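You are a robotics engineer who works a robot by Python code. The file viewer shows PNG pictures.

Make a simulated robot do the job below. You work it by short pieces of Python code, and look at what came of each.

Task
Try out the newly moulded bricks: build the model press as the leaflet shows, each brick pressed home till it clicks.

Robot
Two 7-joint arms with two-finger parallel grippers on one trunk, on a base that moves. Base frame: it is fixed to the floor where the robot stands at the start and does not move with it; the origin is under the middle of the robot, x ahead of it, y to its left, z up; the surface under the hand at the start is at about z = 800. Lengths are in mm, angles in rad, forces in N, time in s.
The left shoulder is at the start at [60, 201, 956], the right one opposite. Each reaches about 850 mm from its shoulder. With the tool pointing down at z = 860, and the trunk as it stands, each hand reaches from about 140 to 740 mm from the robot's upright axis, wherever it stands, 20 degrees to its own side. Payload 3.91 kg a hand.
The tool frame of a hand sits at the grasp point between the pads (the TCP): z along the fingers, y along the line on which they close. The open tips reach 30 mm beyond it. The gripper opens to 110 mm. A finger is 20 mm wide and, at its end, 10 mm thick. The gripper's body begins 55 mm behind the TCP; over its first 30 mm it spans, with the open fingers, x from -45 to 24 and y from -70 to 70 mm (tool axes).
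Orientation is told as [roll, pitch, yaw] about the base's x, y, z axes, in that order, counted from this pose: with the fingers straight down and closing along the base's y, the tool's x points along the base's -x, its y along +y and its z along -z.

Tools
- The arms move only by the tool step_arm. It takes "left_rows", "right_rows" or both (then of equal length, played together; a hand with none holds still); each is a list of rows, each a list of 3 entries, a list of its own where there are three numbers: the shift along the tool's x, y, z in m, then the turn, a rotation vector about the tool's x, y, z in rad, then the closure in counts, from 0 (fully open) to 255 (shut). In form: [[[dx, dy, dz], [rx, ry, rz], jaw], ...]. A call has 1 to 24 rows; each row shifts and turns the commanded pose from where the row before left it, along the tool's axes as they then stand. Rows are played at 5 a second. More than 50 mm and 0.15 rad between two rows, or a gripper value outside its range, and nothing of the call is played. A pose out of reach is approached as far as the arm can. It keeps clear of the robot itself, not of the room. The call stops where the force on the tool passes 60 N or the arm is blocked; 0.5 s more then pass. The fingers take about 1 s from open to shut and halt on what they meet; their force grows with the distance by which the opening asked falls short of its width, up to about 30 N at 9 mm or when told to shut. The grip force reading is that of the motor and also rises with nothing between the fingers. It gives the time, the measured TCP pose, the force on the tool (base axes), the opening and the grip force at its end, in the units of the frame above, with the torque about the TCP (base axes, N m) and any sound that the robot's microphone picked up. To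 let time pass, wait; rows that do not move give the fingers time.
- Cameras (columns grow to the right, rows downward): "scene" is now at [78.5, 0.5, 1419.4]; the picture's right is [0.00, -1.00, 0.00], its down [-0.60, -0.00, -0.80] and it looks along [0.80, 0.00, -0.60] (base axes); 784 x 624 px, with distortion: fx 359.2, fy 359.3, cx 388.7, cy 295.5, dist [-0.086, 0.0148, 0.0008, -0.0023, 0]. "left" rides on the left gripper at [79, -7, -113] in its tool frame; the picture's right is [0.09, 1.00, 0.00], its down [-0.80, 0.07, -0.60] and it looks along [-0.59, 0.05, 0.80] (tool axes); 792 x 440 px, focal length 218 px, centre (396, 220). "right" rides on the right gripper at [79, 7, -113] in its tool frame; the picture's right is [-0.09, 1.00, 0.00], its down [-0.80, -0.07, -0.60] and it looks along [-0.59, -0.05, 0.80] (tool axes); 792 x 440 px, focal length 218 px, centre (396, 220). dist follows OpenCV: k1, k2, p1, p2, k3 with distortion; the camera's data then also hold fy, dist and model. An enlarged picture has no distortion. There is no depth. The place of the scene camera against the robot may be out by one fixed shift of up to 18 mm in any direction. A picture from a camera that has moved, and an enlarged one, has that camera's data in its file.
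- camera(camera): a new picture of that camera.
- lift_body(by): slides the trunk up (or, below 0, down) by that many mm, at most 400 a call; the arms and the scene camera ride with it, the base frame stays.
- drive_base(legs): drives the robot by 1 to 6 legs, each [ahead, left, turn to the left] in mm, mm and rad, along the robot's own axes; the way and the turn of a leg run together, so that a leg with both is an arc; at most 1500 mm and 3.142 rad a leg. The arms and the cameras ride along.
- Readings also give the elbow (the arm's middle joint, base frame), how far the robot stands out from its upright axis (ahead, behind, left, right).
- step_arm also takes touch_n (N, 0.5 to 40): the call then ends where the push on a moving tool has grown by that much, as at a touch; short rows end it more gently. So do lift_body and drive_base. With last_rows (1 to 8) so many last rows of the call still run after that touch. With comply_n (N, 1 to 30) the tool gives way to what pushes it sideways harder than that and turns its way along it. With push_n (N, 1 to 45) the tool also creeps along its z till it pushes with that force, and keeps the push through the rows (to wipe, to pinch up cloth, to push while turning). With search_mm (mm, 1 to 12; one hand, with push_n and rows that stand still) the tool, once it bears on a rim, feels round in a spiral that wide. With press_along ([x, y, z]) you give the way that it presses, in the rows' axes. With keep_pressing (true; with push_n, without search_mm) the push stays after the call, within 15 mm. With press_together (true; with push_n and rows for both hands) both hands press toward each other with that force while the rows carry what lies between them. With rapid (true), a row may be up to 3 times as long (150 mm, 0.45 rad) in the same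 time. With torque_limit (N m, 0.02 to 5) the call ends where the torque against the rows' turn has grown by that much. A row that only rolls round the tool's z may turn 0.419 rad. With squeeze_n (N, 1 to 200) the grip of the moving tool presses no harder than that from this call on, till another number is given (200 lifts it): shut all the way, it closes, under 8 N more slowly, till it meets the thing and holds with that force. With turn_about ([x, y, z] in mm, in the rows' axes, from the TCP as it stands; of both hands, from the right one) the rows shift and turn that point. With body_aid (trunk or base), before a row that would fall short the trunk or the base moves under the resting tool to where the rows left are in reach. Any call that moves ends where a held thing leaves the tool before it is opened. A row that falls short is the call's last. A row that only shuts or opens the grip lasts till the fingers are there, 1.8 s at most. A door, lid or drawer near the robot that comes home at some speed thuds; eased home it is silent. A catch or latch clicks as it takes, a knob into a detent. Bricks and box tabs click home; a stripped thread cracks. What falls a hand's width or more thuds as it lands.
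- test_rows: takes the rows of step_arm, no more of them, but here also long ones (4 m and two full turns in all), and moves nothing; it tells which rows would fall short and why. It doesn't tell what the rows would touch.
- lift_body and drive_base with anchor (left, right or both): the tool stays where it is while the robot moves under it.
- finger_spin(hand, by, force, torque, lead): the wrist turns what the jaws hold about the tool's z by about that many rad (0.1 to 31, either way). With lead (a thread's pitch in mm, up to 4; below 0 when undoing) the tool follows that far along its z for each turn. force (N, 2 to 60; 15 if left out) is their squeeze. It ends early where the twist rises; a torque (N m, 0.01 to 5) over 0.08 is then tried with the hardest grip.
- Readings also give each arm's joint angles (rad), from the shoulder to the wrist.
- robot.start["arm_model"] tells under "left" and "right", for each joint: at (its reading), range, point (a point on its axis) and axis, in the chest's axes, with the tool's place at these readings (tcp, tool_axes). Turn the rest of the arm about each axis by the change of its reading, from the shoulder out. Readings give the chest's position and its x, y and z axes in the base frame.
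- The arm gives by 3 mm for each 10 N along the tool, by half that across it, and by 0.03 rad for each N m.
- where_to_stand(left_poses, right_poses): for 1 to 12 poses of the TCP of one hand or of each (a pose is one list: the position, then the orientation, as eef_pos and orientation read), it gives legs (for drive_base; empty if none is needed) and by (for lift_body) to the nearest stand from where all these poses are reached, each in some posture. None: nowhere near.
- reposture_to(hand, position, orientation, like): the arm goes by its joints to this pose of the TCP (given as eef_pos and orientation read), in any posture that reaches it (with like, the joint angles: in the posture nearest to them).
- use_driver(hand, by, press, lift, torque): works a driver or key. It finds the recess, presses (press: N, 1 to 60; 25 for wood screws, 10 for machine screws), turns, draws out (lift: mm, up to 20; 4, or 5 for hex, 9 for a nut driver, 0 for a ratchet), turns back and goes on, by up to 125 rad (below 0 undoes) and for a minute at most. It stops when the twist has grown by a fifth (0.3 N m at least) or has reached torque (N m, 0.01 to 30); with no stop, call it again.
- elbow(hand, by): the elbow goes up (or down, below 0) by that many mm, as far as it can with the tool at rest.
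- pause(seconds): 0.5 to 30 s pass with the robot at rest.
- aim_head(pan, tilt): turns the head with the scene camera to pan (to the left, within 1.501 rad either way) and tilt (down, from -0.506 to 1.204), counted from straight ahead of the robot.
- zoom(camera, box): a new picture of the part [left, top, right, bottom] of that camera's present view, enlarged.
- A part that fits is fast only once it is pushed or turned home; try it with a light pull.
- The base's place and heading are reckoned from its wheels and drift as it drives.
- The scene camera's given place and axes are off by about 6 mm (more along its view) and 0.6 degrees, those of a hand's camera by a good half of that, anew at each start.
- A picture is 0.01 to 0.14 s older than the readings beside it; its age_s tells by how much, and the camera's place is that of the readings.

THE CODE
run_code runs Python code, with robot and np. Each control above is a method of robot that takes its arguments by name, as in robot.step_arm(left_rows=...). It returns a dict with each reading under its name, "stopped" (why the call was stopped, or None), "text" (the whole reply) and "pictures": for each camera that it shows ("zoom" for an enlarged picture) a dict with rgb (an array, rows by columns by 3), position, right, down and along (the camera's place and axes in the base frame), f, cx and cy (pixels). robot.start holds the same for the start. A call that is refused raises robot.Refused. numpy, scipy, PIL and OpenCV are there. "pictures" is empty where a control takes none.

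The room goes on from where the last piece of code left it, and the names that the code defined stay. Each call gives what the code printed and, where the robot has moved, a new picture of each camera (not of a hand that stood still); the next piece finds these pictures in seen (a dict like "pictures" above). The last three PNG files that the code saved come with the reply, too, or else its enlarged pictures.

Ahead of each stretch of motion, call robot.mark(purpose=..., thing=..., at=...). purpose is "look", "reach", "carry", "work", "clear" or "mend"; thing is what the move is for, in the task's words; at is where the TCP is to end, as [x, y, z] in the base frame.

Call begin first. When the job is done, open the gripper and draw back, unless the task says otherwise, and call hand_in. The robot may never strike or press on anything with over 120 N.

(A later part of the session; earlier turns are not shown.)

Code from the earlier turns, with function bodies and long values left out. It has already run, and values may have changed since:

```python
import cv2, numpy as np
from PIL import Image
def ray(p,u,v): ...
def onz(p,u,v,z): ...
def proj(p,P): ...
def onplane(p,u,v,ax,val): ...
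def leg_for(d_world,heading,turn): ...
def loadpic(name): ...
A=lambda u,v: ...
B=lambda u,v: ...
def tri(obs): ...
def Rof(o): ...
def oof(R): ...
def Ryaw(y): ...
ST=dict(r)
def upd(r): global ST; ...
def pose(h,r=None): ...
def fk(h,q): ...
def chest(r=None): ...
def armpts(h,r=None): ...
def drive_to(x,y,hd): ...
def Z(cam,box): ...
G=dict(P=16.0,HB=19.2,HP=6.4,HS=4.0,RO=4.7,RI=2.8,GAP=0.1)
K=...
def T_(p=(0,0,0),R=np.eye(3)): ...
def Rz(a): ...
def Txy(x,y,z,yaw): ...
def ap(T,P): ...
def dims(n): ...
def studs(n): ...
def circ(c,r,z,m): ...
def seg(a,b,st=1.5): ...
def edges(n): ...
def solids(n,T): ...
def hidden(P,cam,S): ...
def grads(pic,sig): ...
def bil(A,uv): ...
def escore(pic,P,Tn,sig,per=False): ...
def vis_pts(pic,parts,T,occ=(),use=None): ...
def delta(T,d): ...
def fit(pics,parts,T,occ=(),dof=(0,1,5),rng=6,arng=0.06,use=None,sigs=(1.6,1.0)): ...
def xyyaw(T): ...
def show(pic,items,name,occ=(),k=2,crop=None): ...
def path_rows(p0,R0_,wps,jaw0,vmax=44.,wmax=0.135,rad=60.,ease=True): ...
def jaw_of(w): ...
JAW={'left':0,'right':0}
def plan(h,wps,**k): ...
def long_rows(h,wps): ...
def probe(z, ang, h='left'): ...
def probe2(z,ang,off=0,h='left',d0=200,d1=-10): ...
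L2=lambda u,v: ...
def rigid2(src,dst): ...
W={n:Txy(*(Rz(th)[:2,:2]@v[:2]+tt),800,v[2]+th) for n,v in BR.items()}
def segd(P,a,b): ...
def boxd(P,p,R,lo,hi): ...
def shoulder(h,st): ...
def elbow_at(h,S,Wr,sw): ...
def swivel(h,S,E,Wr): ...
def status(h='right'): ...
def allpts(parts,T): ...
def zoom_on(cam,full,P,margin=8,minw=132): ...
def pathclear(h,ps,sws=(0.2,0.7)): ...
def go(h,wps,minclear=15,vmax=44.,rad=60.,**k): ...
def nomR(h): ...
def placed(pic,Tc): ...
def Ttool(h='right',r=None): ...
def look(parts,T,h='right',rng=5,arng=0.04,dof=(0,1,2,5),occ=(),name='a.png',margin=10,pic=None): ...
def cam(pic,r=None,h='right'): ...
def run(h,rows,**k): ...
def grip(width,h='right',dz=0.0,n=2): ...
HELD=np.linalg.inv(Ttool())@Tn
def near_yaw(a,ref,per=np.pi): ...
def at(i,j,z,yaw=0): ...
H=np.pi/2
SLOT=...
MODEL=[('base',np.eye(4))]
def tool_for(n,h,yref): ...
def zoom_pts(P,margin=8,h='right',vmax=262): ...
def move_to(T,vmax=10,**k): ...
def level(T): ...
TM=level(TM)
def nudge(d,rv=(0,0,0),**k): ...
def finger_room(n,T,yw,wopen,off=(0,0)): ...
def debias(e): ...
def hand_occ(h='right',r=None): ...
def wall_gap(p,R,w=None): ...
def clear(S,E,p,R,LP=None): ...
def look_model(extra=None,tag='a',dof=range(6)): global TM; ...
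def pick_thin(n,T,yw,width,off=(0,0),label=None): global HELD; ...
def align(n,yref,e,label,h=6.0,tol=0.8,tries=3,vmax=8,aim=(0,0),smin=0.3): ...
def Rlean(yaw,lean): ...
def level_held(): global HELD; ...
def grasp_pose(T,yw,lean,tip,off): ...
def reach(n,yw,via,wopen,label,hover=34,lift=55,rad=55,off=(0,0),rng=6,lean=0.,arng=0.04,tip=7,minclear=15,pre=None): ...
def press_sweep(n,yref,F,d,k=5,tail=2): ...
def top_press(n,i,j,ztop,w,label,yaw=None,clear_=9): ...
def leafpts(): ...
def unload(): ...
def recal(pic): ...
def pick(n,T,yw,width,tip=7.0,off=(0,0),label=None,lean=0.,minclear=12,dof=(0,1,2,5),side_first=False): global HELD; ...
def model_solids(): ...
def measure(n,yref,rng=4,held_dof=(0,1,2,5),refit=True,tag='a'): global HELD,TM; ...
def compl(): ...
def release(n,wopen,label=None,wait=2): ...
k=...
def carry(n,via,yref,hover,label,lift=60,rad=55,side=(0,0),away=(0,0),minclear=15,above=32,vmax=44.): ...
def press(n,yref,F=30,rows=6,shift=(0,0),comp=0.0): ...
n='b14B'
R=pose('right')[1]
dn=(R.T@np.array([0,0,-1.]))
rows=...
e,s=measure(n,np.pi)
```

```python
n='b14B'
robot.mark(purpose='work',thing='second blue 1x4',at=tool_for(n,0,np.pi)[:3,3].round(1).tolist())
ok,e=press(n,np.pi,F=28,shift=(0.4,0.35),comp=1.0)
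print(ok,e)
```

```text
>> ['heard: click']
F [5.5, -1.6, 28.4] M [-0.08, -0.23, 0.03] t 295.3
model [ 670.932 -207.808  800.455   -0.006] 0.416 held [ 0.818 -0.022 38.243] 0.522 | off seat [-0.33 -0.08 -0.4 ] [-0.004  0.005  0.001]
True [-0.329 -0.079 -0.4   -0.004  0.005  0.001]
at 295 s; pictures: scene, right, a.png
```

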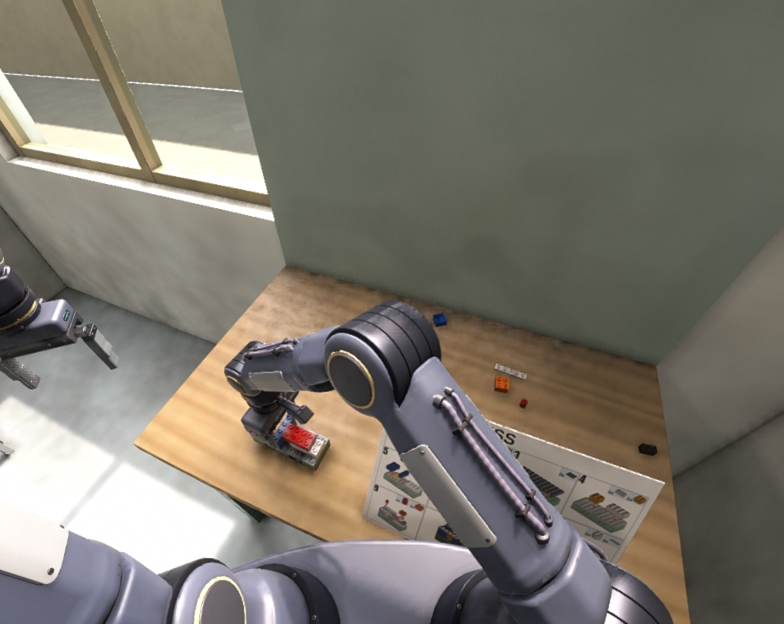

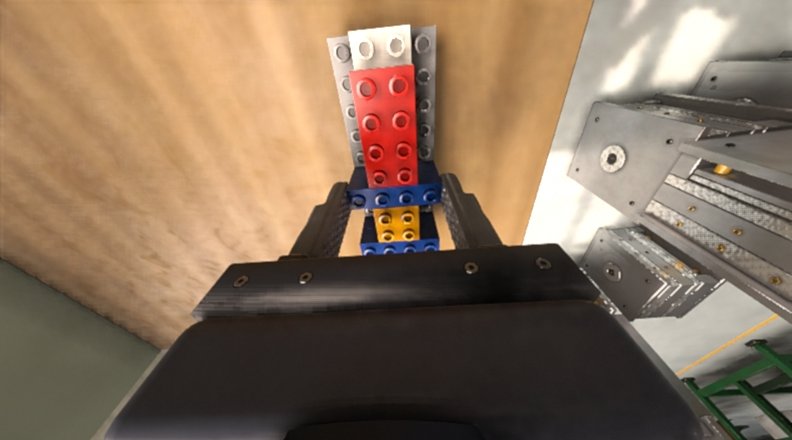

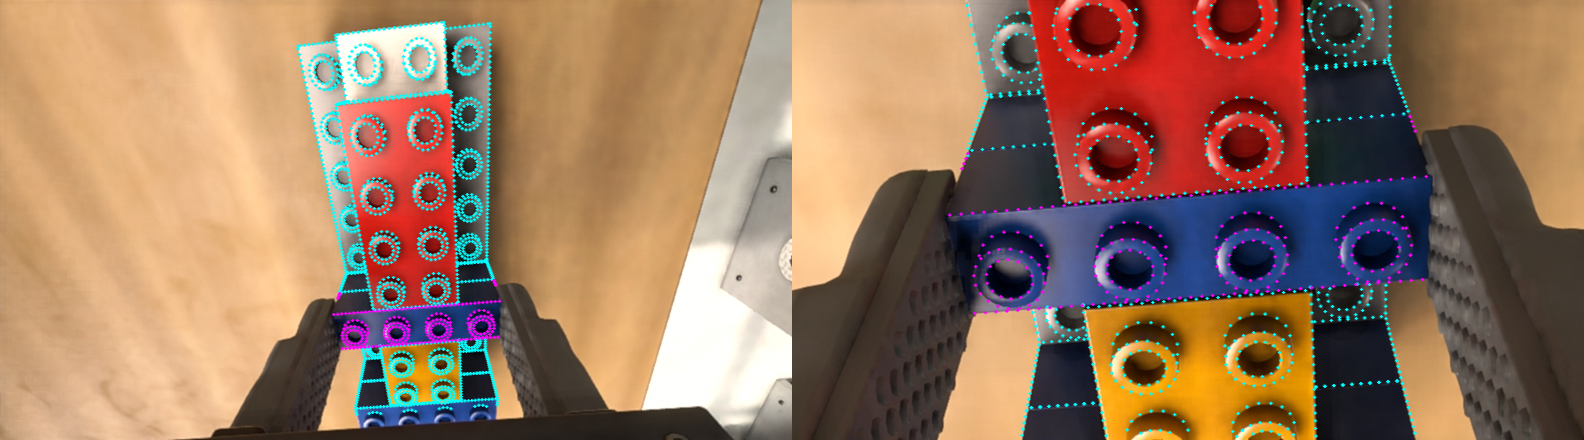

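```python
release('b14B',80,'second blue 1x4')
for k in SLOT: print(k,K[k],SLOT[k][:3,3].round(1),round(xyyaw(SLOT[k])[-1],2) if True else '')
for k in ('black','w15A','w15B','whr','redr','orange'): print(k,xyyaw(W[k]))
```

```text
released: w 79.6 F [-0.3, -0.6, -0.3] dz -1.0
g1 (4, 2, 'HB', 0) [-64.    0.    6.4] 1.57
g2 (4, 2, 'HB', 0) [0.  0.  6.4] 1.57
g3 (4, 2, 'HB', 0) [64.   0.   6.4] 1.57
greyA (5, 4, 'HP', 0) [-40.    0.   25.6] 0.0
greyB (5, 4, 'HP', 0) [40.   0.  25.6] 0.0
yelA (2, 2, 'HB', 0) [-32.   0.  32.] 0.0
white (4, 2, 'HB', 0) [48.  0. 32.] 0.0
b24A (4, 2, 'HB', 0) [-64.   0.  32.] 1.57
b14A (4, 1, 'HB', 0) [-8.  0. 32.] 1.57
yelB (2, 2, 'HB', 0) [-32.    0.   51.2] 0.0
red (4, 2, 'HB', 0) [32.   0.  51.2] 0.0
b24B (4, 2, 'HB', 0) [-64.    0.   51.2] 1.57
b14B (4, 1, 'HB', 0) [-8.   0.  51.2] 1.57
black (2, 1, 'HB', 0) [72.   0.  51.2] 1.57
w15A (5, 1, 'HP', 0) [-40.  -24.   70.4] 0.0
w15B (5, 1, 'HP', 0) [-40.   24.   70.4] 0.0
whr (2, 2, 'HB', 1) [48.   0.  70.4] 0.0
redr (1, 1, 'HB', 1) [-72.   24.   76.8] 0.0
orange (2, 2, 'HB', 0) [48.   0.  89.6] 0.0
black [1417.279   71.832  800.       0.125]
w15A [1083.17   163.357  799.131   -0.044]
w15B [1392.393  -60.351  800.      -2.086]
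whr [1385.488 -273.78   799.464   -0.162]
redr [1129.874   80.474  796.549    0.018]
orange [1068.201  113.096  798.441   -1.391]
at 296 s; pictures: scene, right
```

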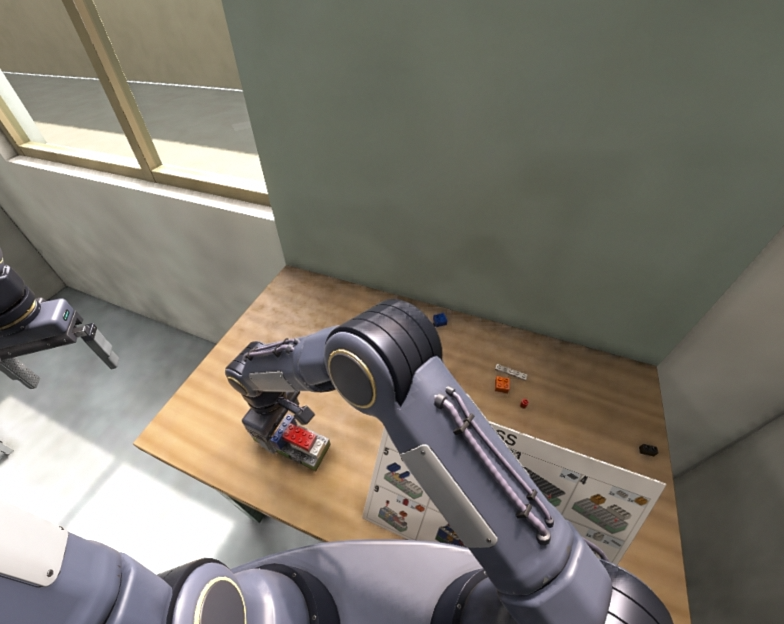

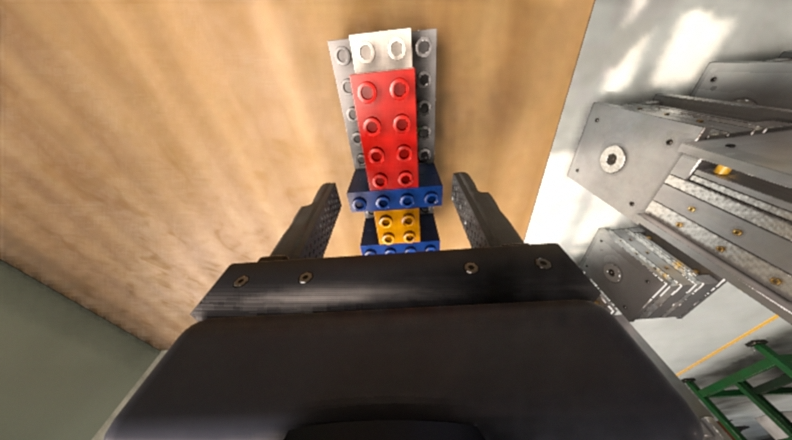

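```python
n='black';yw=near_yaw(xyyaw(W[n])[3]+H,1.70);print(yw)
T,s=reach(n,yw,[(735,-10,955),(1100,70,935)],50,'black 1x2',off=(3.5,0))
```

```text
1.6955352800840577
24 rows {'up': 109, 'fore': 104, 'wrist': 104, 'body': 85, 'cam': 72, 'fing': 118, 'wall': 197} every row is in reach
right t 301.7 tcp [1417.2   69.6  872.1] ori [-0.001, -0.002, 1.696] F [0.0, 0.7, 0.1] w 49.9 gf 0.1 
  q [0.73, 0.764, -0.267, 1.431, -0.051, 0.686, -0.602] swivel 0.03 chest z 1142.3 {'up': 128, 'fore': 131, 'wrist': 180, 'body': 181, 'cam': 146, 'fing': 156, 'wall': 213}
black [1414.746   71.975  798.787    0.12 ] 0.485 [-2.517  2.211 73.316] {}
at 302 s; pictures: scene, right, a.png
```

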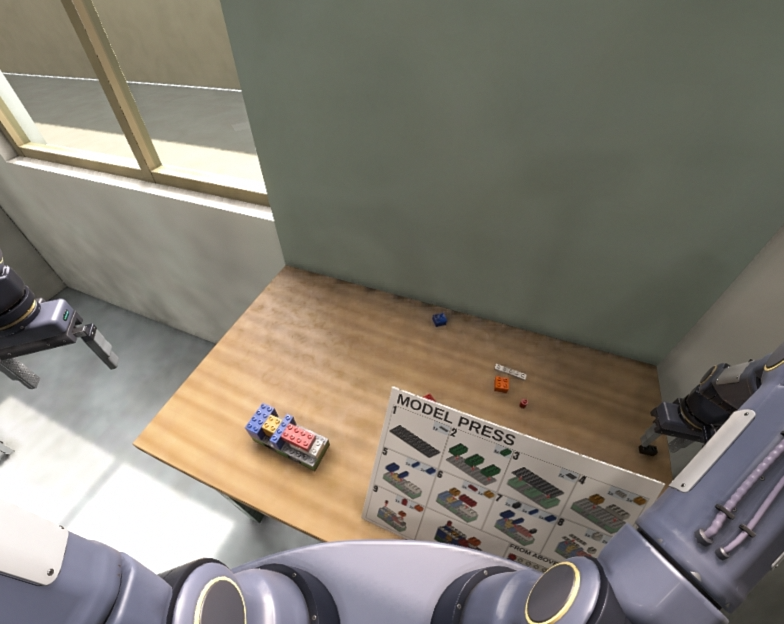

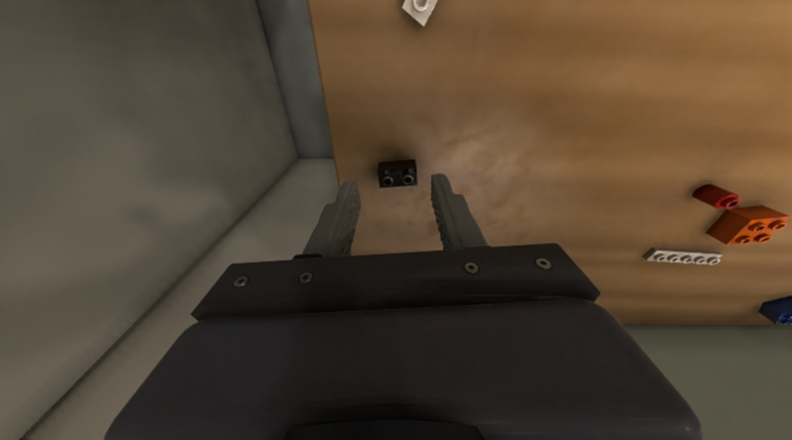

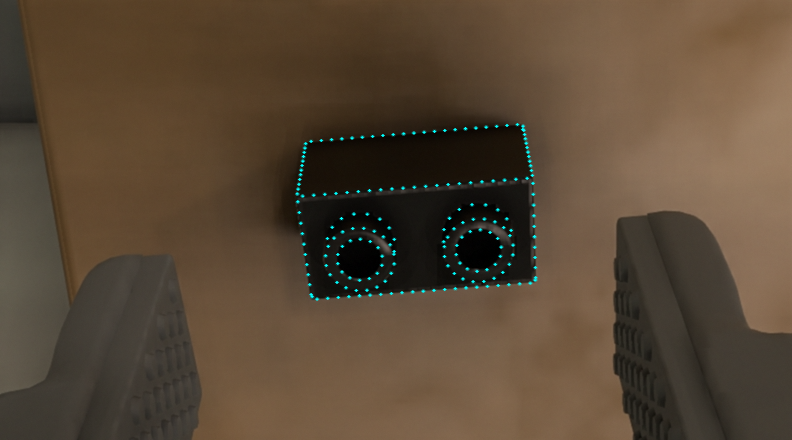

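```python
yw=near_yaw(xyyaw(T)[3]+H,1.70)
pick(n,T,yw,32,off=(3.0,0),label='black 1x2')
```

```text
4 rows {'up': 114, 'fore': 111, 'wrist': 180, 'body': 157, 'cam': 148, 'fing': 150, 'wall': 213} every row is in reach
before grip [-2.741  0.241 36.15 ] planned [-3.  0. 37.] 0.475 F [0.8, 0.1, 0.0]
held [-2.932  0.002 36.635] 0.458 w 30.3 gf 29.8
at 305 s; pictures: scene, right, a.png, b.png
```

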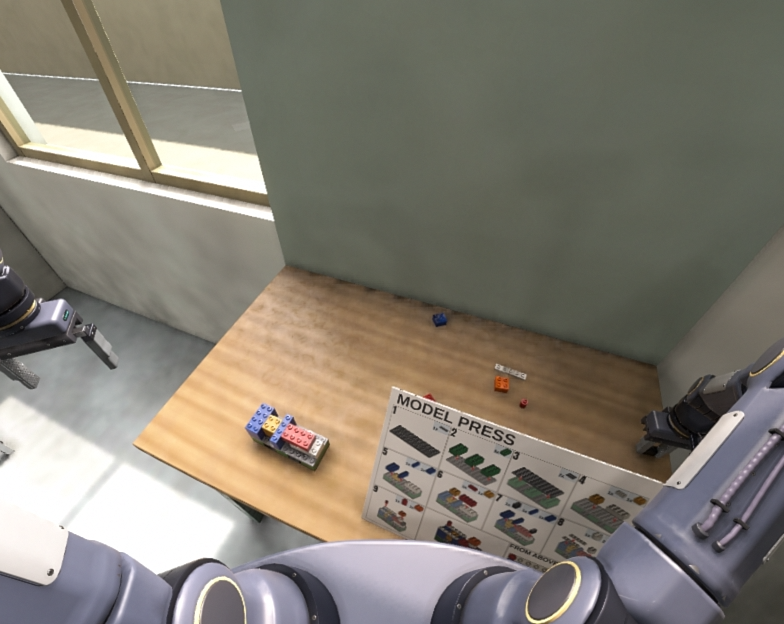

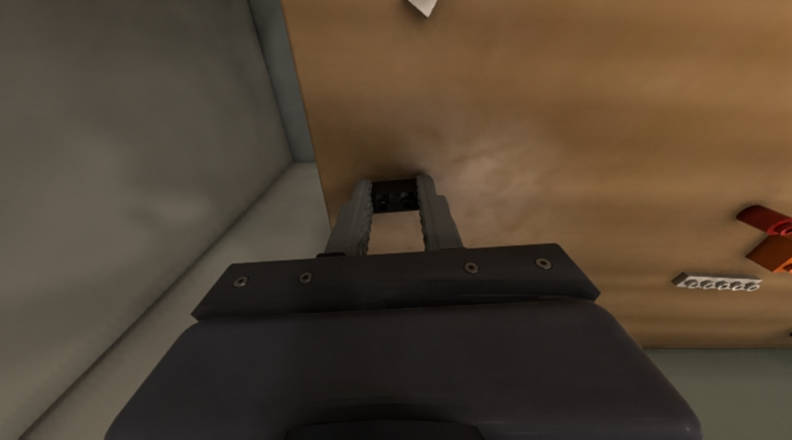

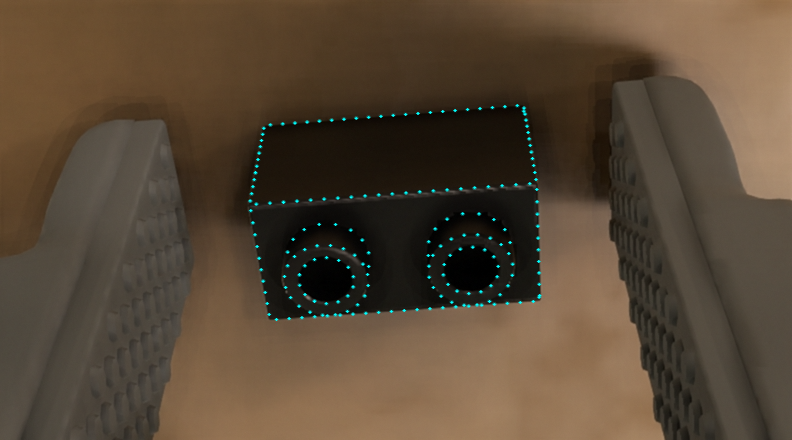

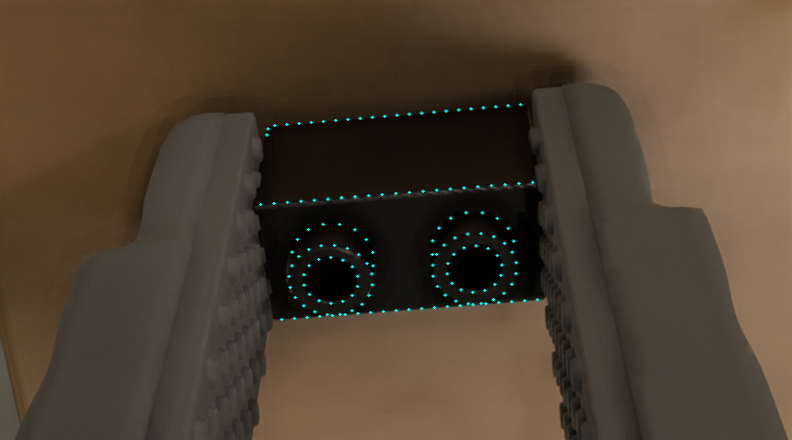

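```python
e,s=carry(n,[(1100,70,935),(725,-10,955)],np.pi,11,'black 1x2',side=(7,0),away=(-8,0))
```

```text
24 rows {'up': 107, 'fore': 69, 'wrist': 81, 'body': 87, 'cam': 23, 'fing': 114, 'wall': 197} every row is in reach
right t 310.4 tcp [ 751.3 -209.8  894.5] ori [-0.005, 0.001, 3.128] F [-0.6, 0.7, 0.7] w 30.3 gf 29.9 
  q [-0.82, 1.166, -0.023, 1.602, -0.37, 0.663, -0.035] swivel 0.22 chest z 1144.5 {'up': 165, 'fore': 91, 'wrist': 83, 'body': 95, 'cam': 25, 'fing': 116, 'wall': 460}
model [ 670.263 -207.364  799.395   -0.01 ] 0.452 held [-2.624  0.017 36.219] 0.438 | off seat [ 6.46 -1.52  7.68] [ 0.005 -0.003  0.008]
at 310 s; pictures: scene, right, a.png
```

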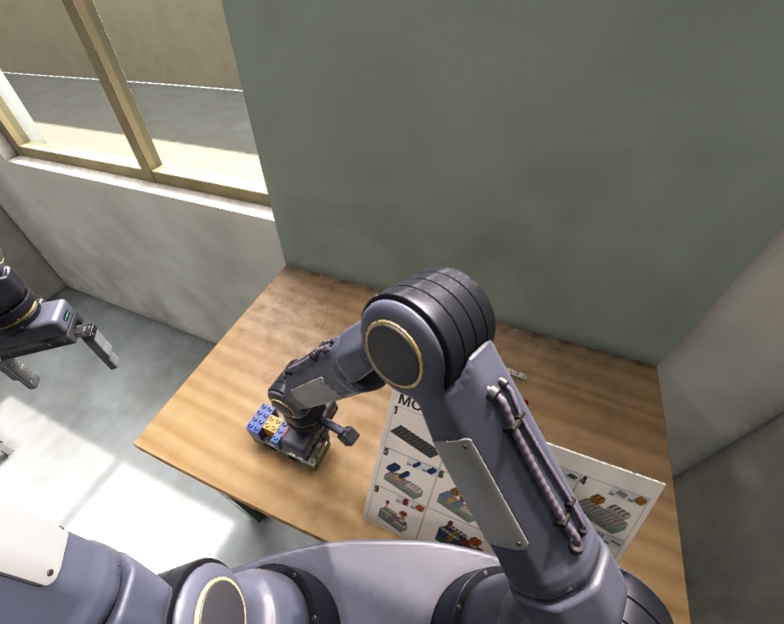

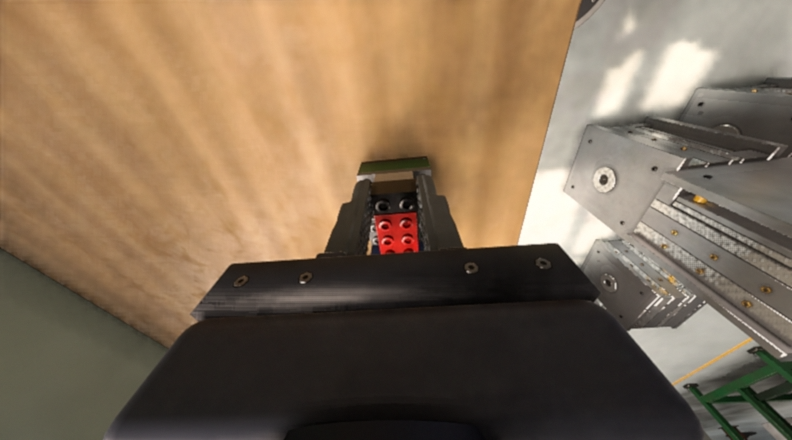

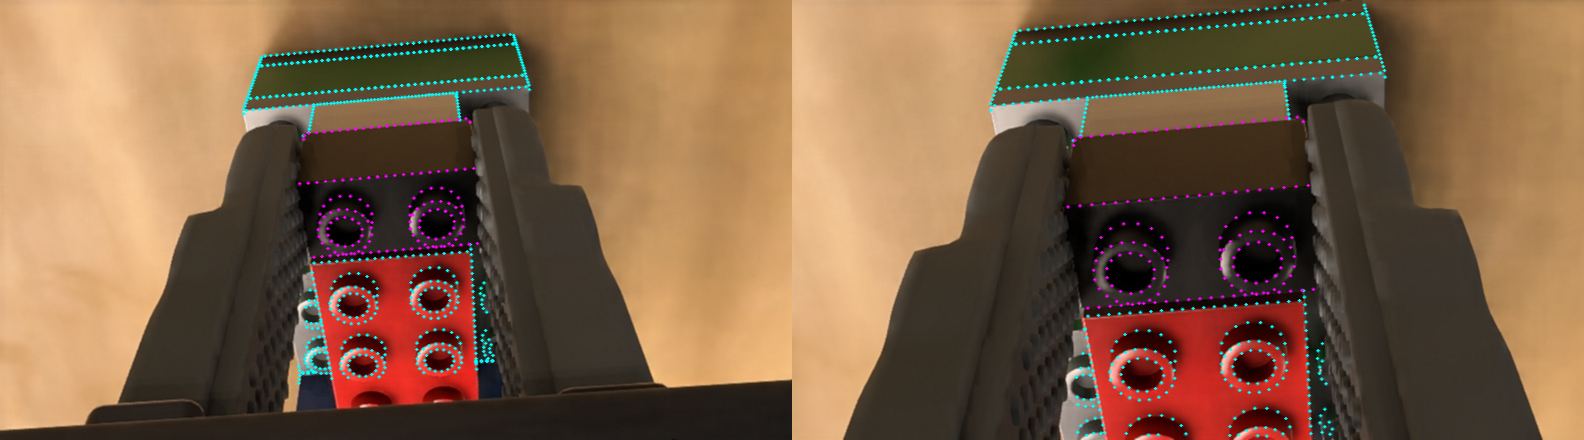

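```python
e=align(n,np.pi,e,'black 1x2',h=5.8,tol=0.7,aim=(0.3,0))
print(e,ST['right_contact_force'])
```

```text
model [ 669.633 -206.22   799.398   -0.01 ] 0.448 held [-2.624  0.017 36.219] 0 | off seat [2.39 2.55 5.58] [ 0.005 -0.003  0.007]
model [ 669.539 -207.117  800.828   -0.008] 0.445 held [-2.624  0.017 36.219] 0 | off seat [-0.11  0.39  5.34] [ 0.007 -0.006 -0.004]
[-0.41   0.394  5.343  0.007 -0.006 -0.005] [0.0, -0.2, -0.4]
at 312 s; pictures: scene, right, a.png
```

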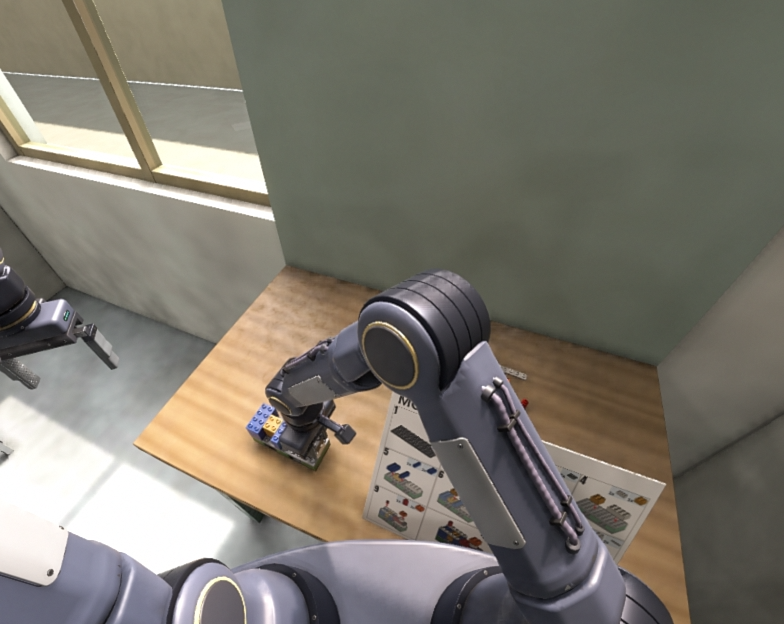

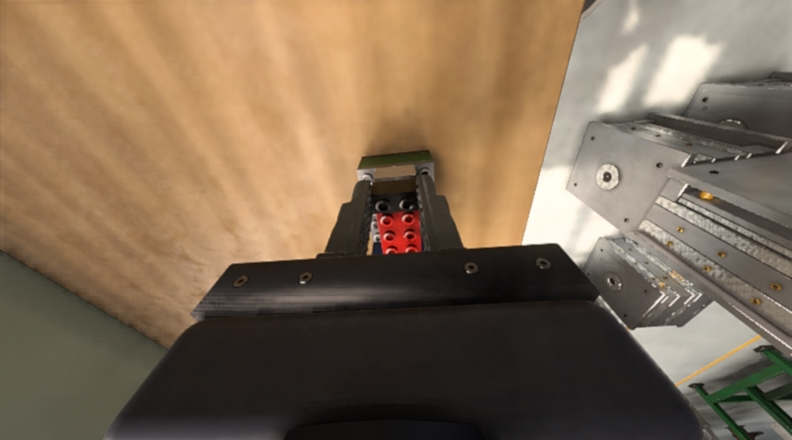

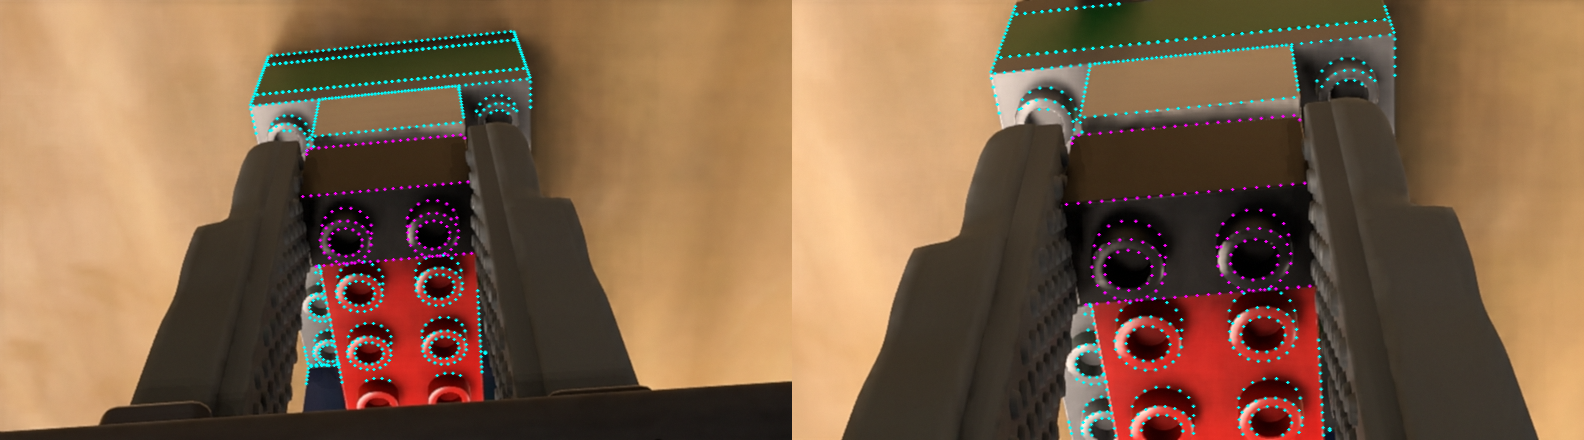

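```python
ok,e=press(n,np.pi,F=22,shift=(0.1,-0.3),comp=0.6)
print(ok,e)
```

```text
F [2.4, -1.0, 19.0] M [0.02, 0.07, -0.02] t 313.5
model [ 668.821 -207.806  799.715   -0.008] 0.449 held [-2.19   0.03  35.688] 0.419 | off seat [0.66 0.23 3.7 ] [ 0.009 -0.001 -0.006]
False [ 0.663  0.228  3.7    0.009 -0.001 -0.006]
at 314 s; pictures: scene, a.png
```

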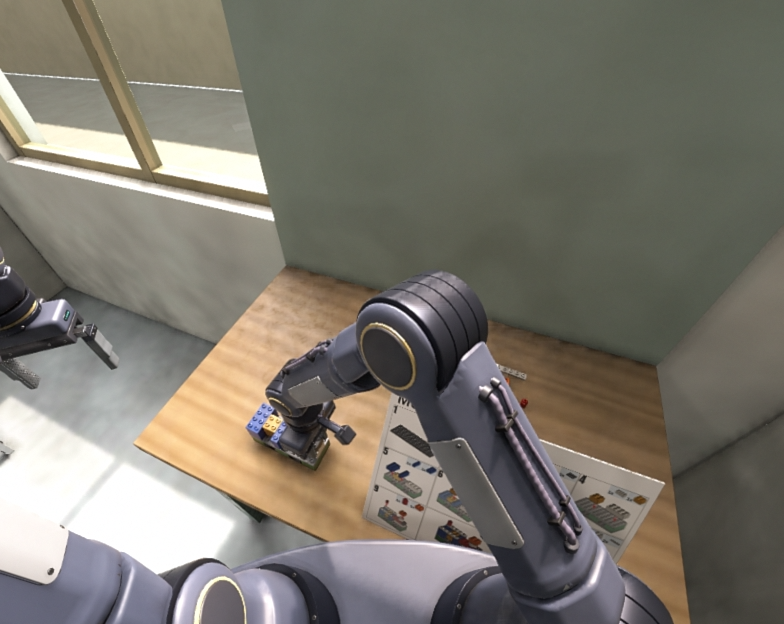

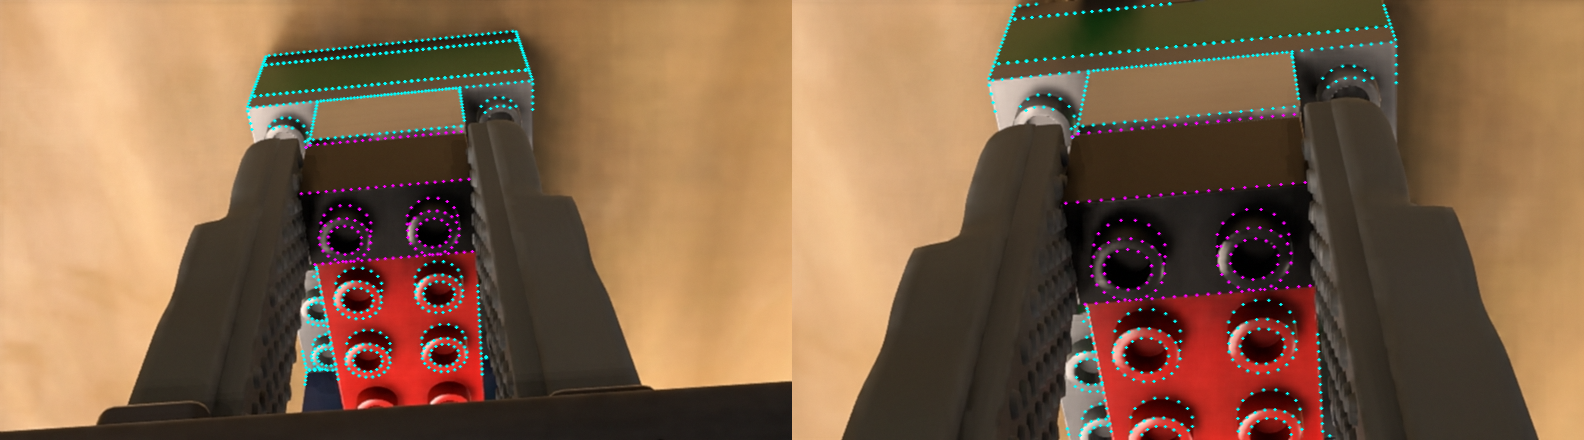

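```python
Th=Ttool()@HELD
p1=Z('right',[330,130,462,240]);Image.fromarray(p1['rgb']).save('a.png')
p2=Z('scene',[270,410,350,475]);Image.fromarray(p2['rgb']).save('b.png')
print(p1['rgb'].shape)
```

```text
(440, 792, 3)
at 314 s; pictures: a.png, b.png
```

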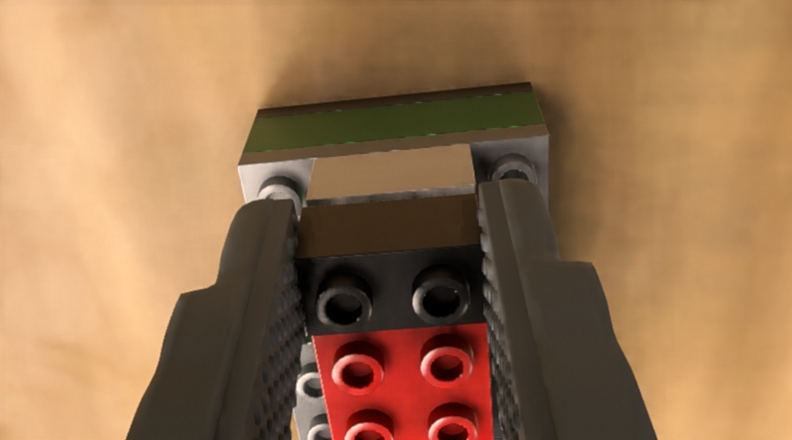

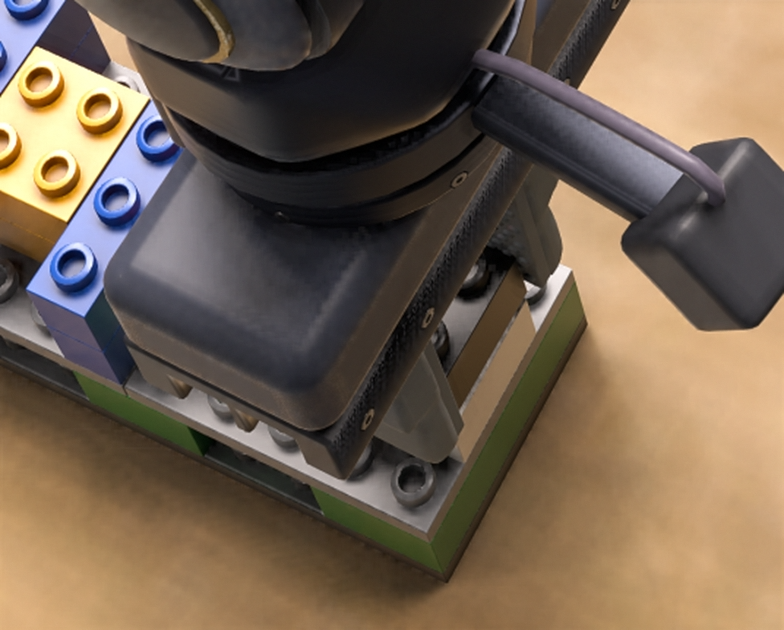

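```python
print(G)
oc=hand_occ()
res=[]
for k in range(3):
    Th=Ttool()@HELD
    pz=zoom_pts(allpts(n,Th),margin=22)
    for dof in ((0,1,2,5),(0,1,2,3,4,5)):
        T6,s6=fit(pz,n,Th,occ=oc+model_solids(),rng=0,dof=dof,sigs=(3,2,1.2))
        Tm,sm=fit(pz,MODEL,TM,occ=oc+solids(n,Th),rng=0,dof=(0,1,2,5),sigs=(1.5,1.1))
        g=Tm@SLOT[n]
        rel=np.linalg.inv(Tm)@T6
        print(len(dof),round(s6,3),round(sm,3),(rel[:3,3]-SLOT[n][:3,3]).round(2),'z axis in model',rel[:3,2].round(3),'x axis',rel[:3,0].round(3))
status()
```

```text
{'P': 16.0, 'HB': 19.2, 'HP': 6.4, 'HS': 4.5, 'RO': 4.65, 'RI': 3.05, 'GAP': 0.2}
4 0.414 0.454 [0.24 0.36 3.07] z axis in model [-0.001 -0.009  1.   ] x axis [0.012 1.    0.009]
6 0.426 0.454 [0.43 0.3  3.97] z axis in model [ 0.018 -0.012  1.   ] x axis [0.017 1.    0.011]
4 0.419 0.456 [0.09 0.39 2.87] z axis in model [-0.001 -0.009  1.   ] x axis [0.013 1.    0.009]
6 0.432 0.456 [0.33 0.37 3.78] z axis in model [ 0.018 -0.014  1.   ] x axis [0.018 1.    0.014]
4 0.422 0.456 [0.24 0.38 3.05] z axis in model [-0.001 -0.009  1.   ] x axis [0.01  1.    0.009]
6 0.433 0.456 [0.26 0.38 3.65] z axis in model [ 0.017 -0.013  1.   ] x axis [0.016 1.    0.013]
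right t 313.5 tcp [ 743.7 -208.5  890.3] ori [-0.009, -0.001, 3.118] F [2.4, -1.0, 19.0] w 30.3 gf 29.6 
  q [-0.819, 1.19, -0.024, 1.569, -0.368, 0.668, -0.031] swivel 0.22 chest z 1144.0 {'up': 165, 'fore': 93, 'wrist': 89, 'body': 102, 'cam': 31, 'fing': 123, 'wall': 458}
at 314 s; pictures: 602_zoom.png, 603_zoom.png, 604_zoom.png
```

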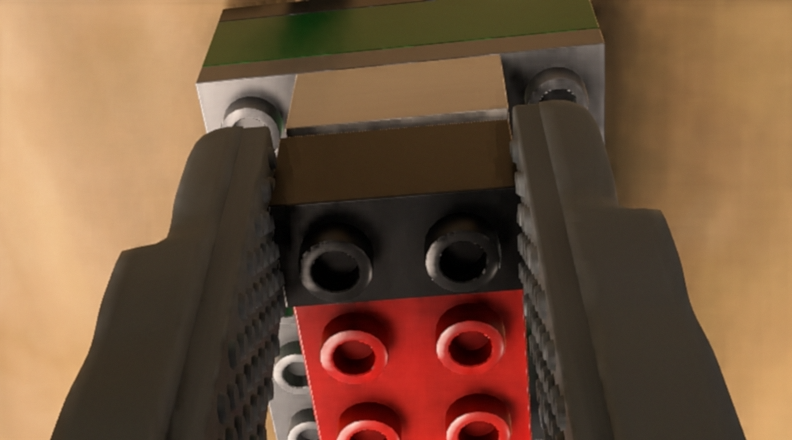

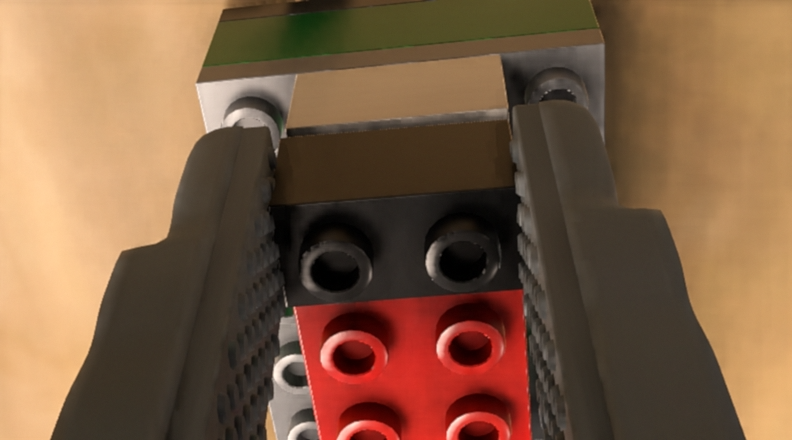

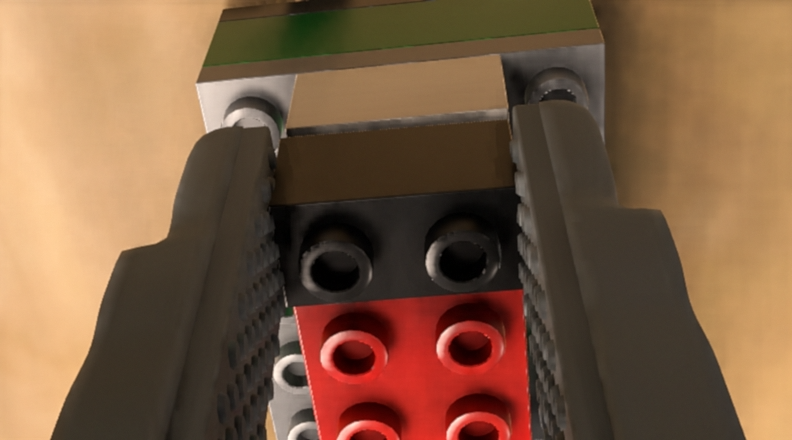

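```python
ok,e=press(n,np.pi,F=31,rows=5,comp=0.6)
print(ok,e)
```

```text
>> ['heard: click']
F [4.4, -1.4, 32.7] M [-0.08, -0.08, 0.06] t 314.7
model [ 670.105 -207.155  800.082   -0.011] 0.459 held [-2.339 -0.144 35.759] 0.441 | off seat [-0.2   0.21 -0.74] [ 0.004 -0.003 -0.008]
True [-0.197  0.213 -0.743  0.004 -0.003 -0.008]
at 315 s; pictures: scene, right, a.png
```

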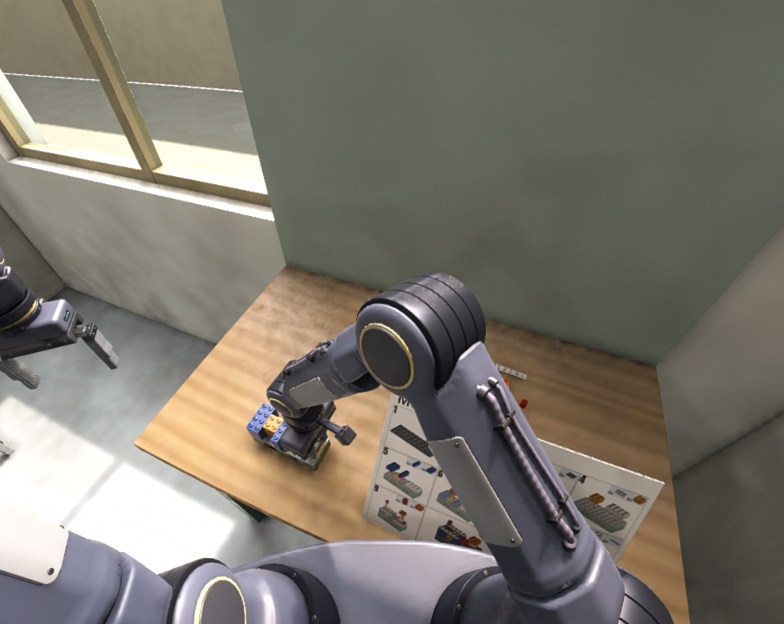

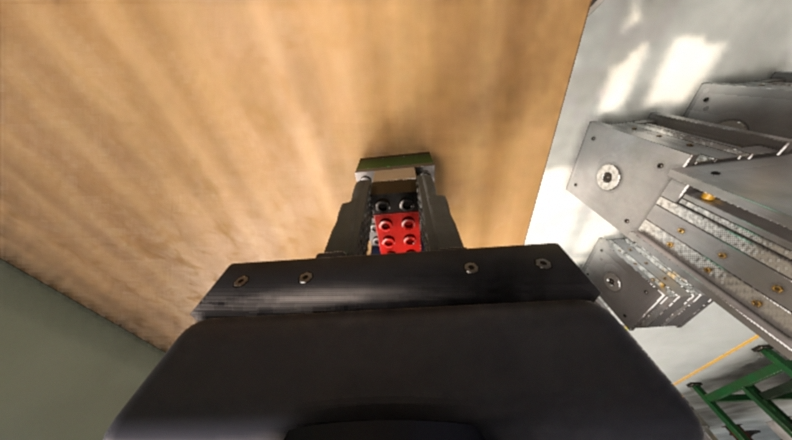

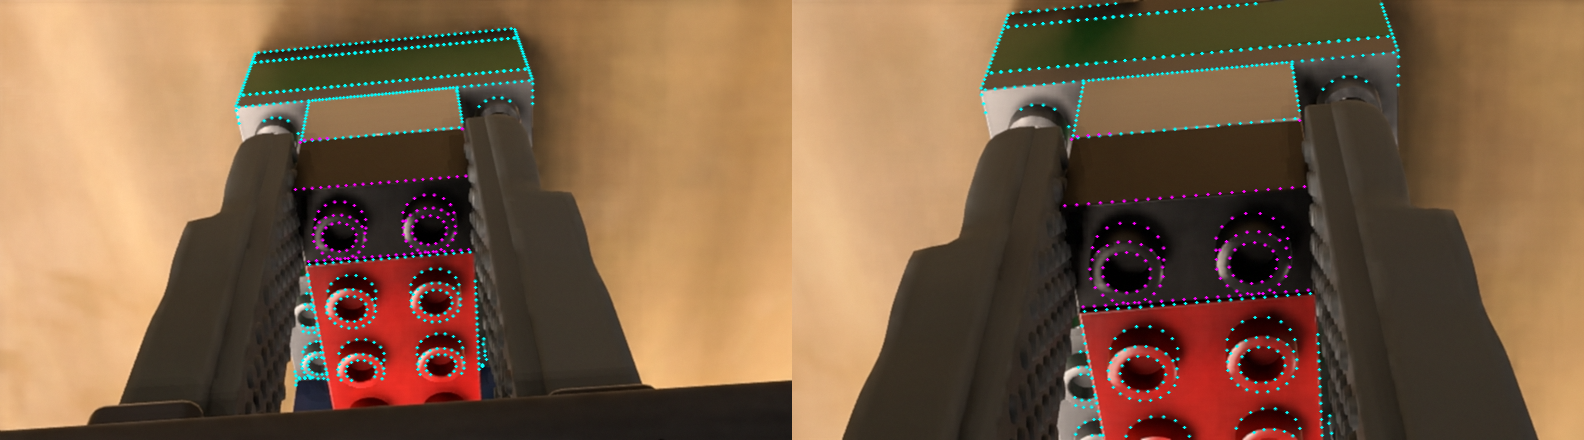

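```python
release('black',48,'black 1x2')
n='w15A';yw=near_yaw(xyyaw(W[n])[3]+H,1.53);print(yw)
T,s=reach(n,yw,[(725,-10,955),(980,110,930)],100,'first white 1x5 plate',off=(2.5,0),hover=24)
```

```text
released: w 47.4 F [0.4, 0.4, 0.2] dz -0.6
1.5263026432046802
18 rows {'up': 78, 'fore': 79, 'wrist': 91, 'body': 102, 'cam': 33, 'fing': 123, 'wall': 110} every row is in reach
right t 320.7 tcp [1088.5  158.6  858.3] ori [-0.002, -0.002, 1.516] F [0.0, 0.5, 0.2] w 100.0 gf 0.0 
  q [0.052, 1.075, -0.36, 1.255, -0.04, 0.759, 0.255] swivel 0.03 chest z 1144.3 {'up': 103, 'fore': 158, 'wrist': 243, 'body': 243, 'cam': 199, 'fing': 238, 'wall': 113}
w15A [1085.011  163.466  800.626   -0.045] 0.412 [-4.552  3.866 57.675] {}
at 321 s; pictures: scene, right, a.png
```

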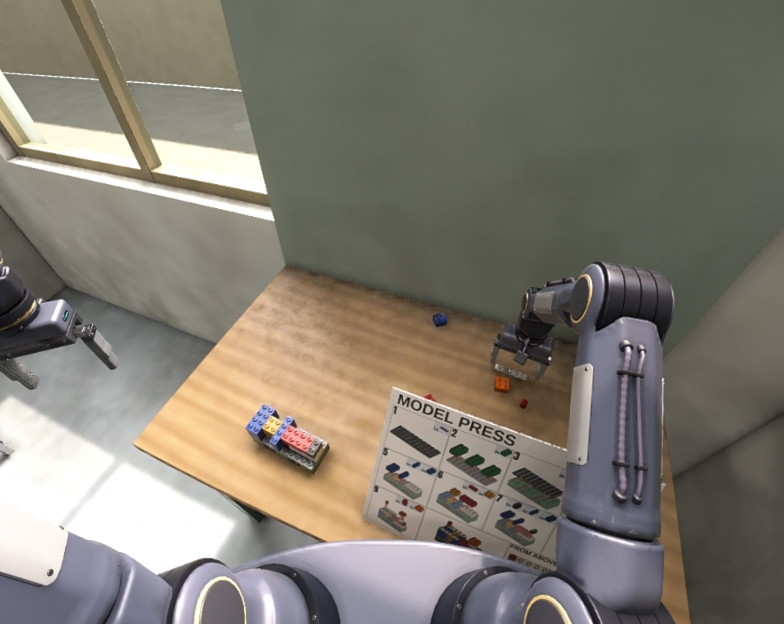

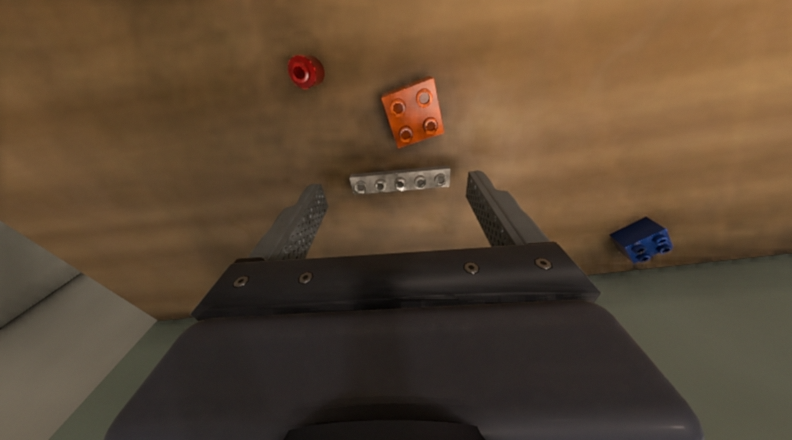

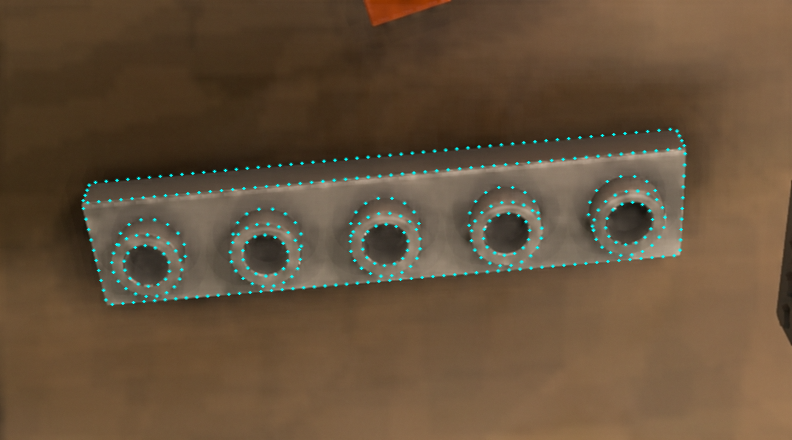

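```python
for m in ('orange','redr'):
    T0=level(W[m]);T0[2,3]=800
    Tm_,sm,_=look(m,T0,rng=6,arng=0.04 if m=='orange' else 0,dof=(0,1,5) if m=='orange' else (0,1),name=None);print(m,xyyaw(Tm_),round(sm,3))
    if sm>0.33: W[m]=Tm_
yw=near_yaw(xyyaw(T)[3]+H,1.53)
pick_thin(n,T,yw,80,off=(2.3,0),label='first white 1x5 plate')
```

```text
orange [1069.673  113.557  800.      -1.392] 0.47
redr [1130.      82.163  800.       0.018] 0.373
5 rows {'up': 66, 'fore': 131, 'wrist': 240, 'body': 235, 'cam': 194, 'fing': 238, 'wall': 110} every row is in reach
before grip [-1.01  -1.018 31.886] 0.409 F [0.9, -0.6, -0.3]
held [-1.152 -0.063 32.695] 0.394 w 78.7 gf 29.8 F [1.0, -0.2, 0.7]
Traceback (most recent call last):
  File "code115", line 6, in <module>
    pick_thin(n,T,yw,80,off=(2.3,0),label='first white 1x5 plate')
    ~~~~~~~~~^^^^^^^^^^^^^^^^^^^^^^^^^^^^^^^^^^^^^^^^^^^^^^^^^^^^^
  File "code62", line 17, in pick_thin
    assert abs(ST['right_width']-width+1.5)<2.5 and HELD[2,3]<32.6,'width'
           ^^^^^^^^^^^^^^^^^^^^^^^^^^^^^^^^^^^^^^^^^^^^^^^^^^^^^^^
AssertionError: width
at 323 s; pictures: scene, right, a.png, b.png
```

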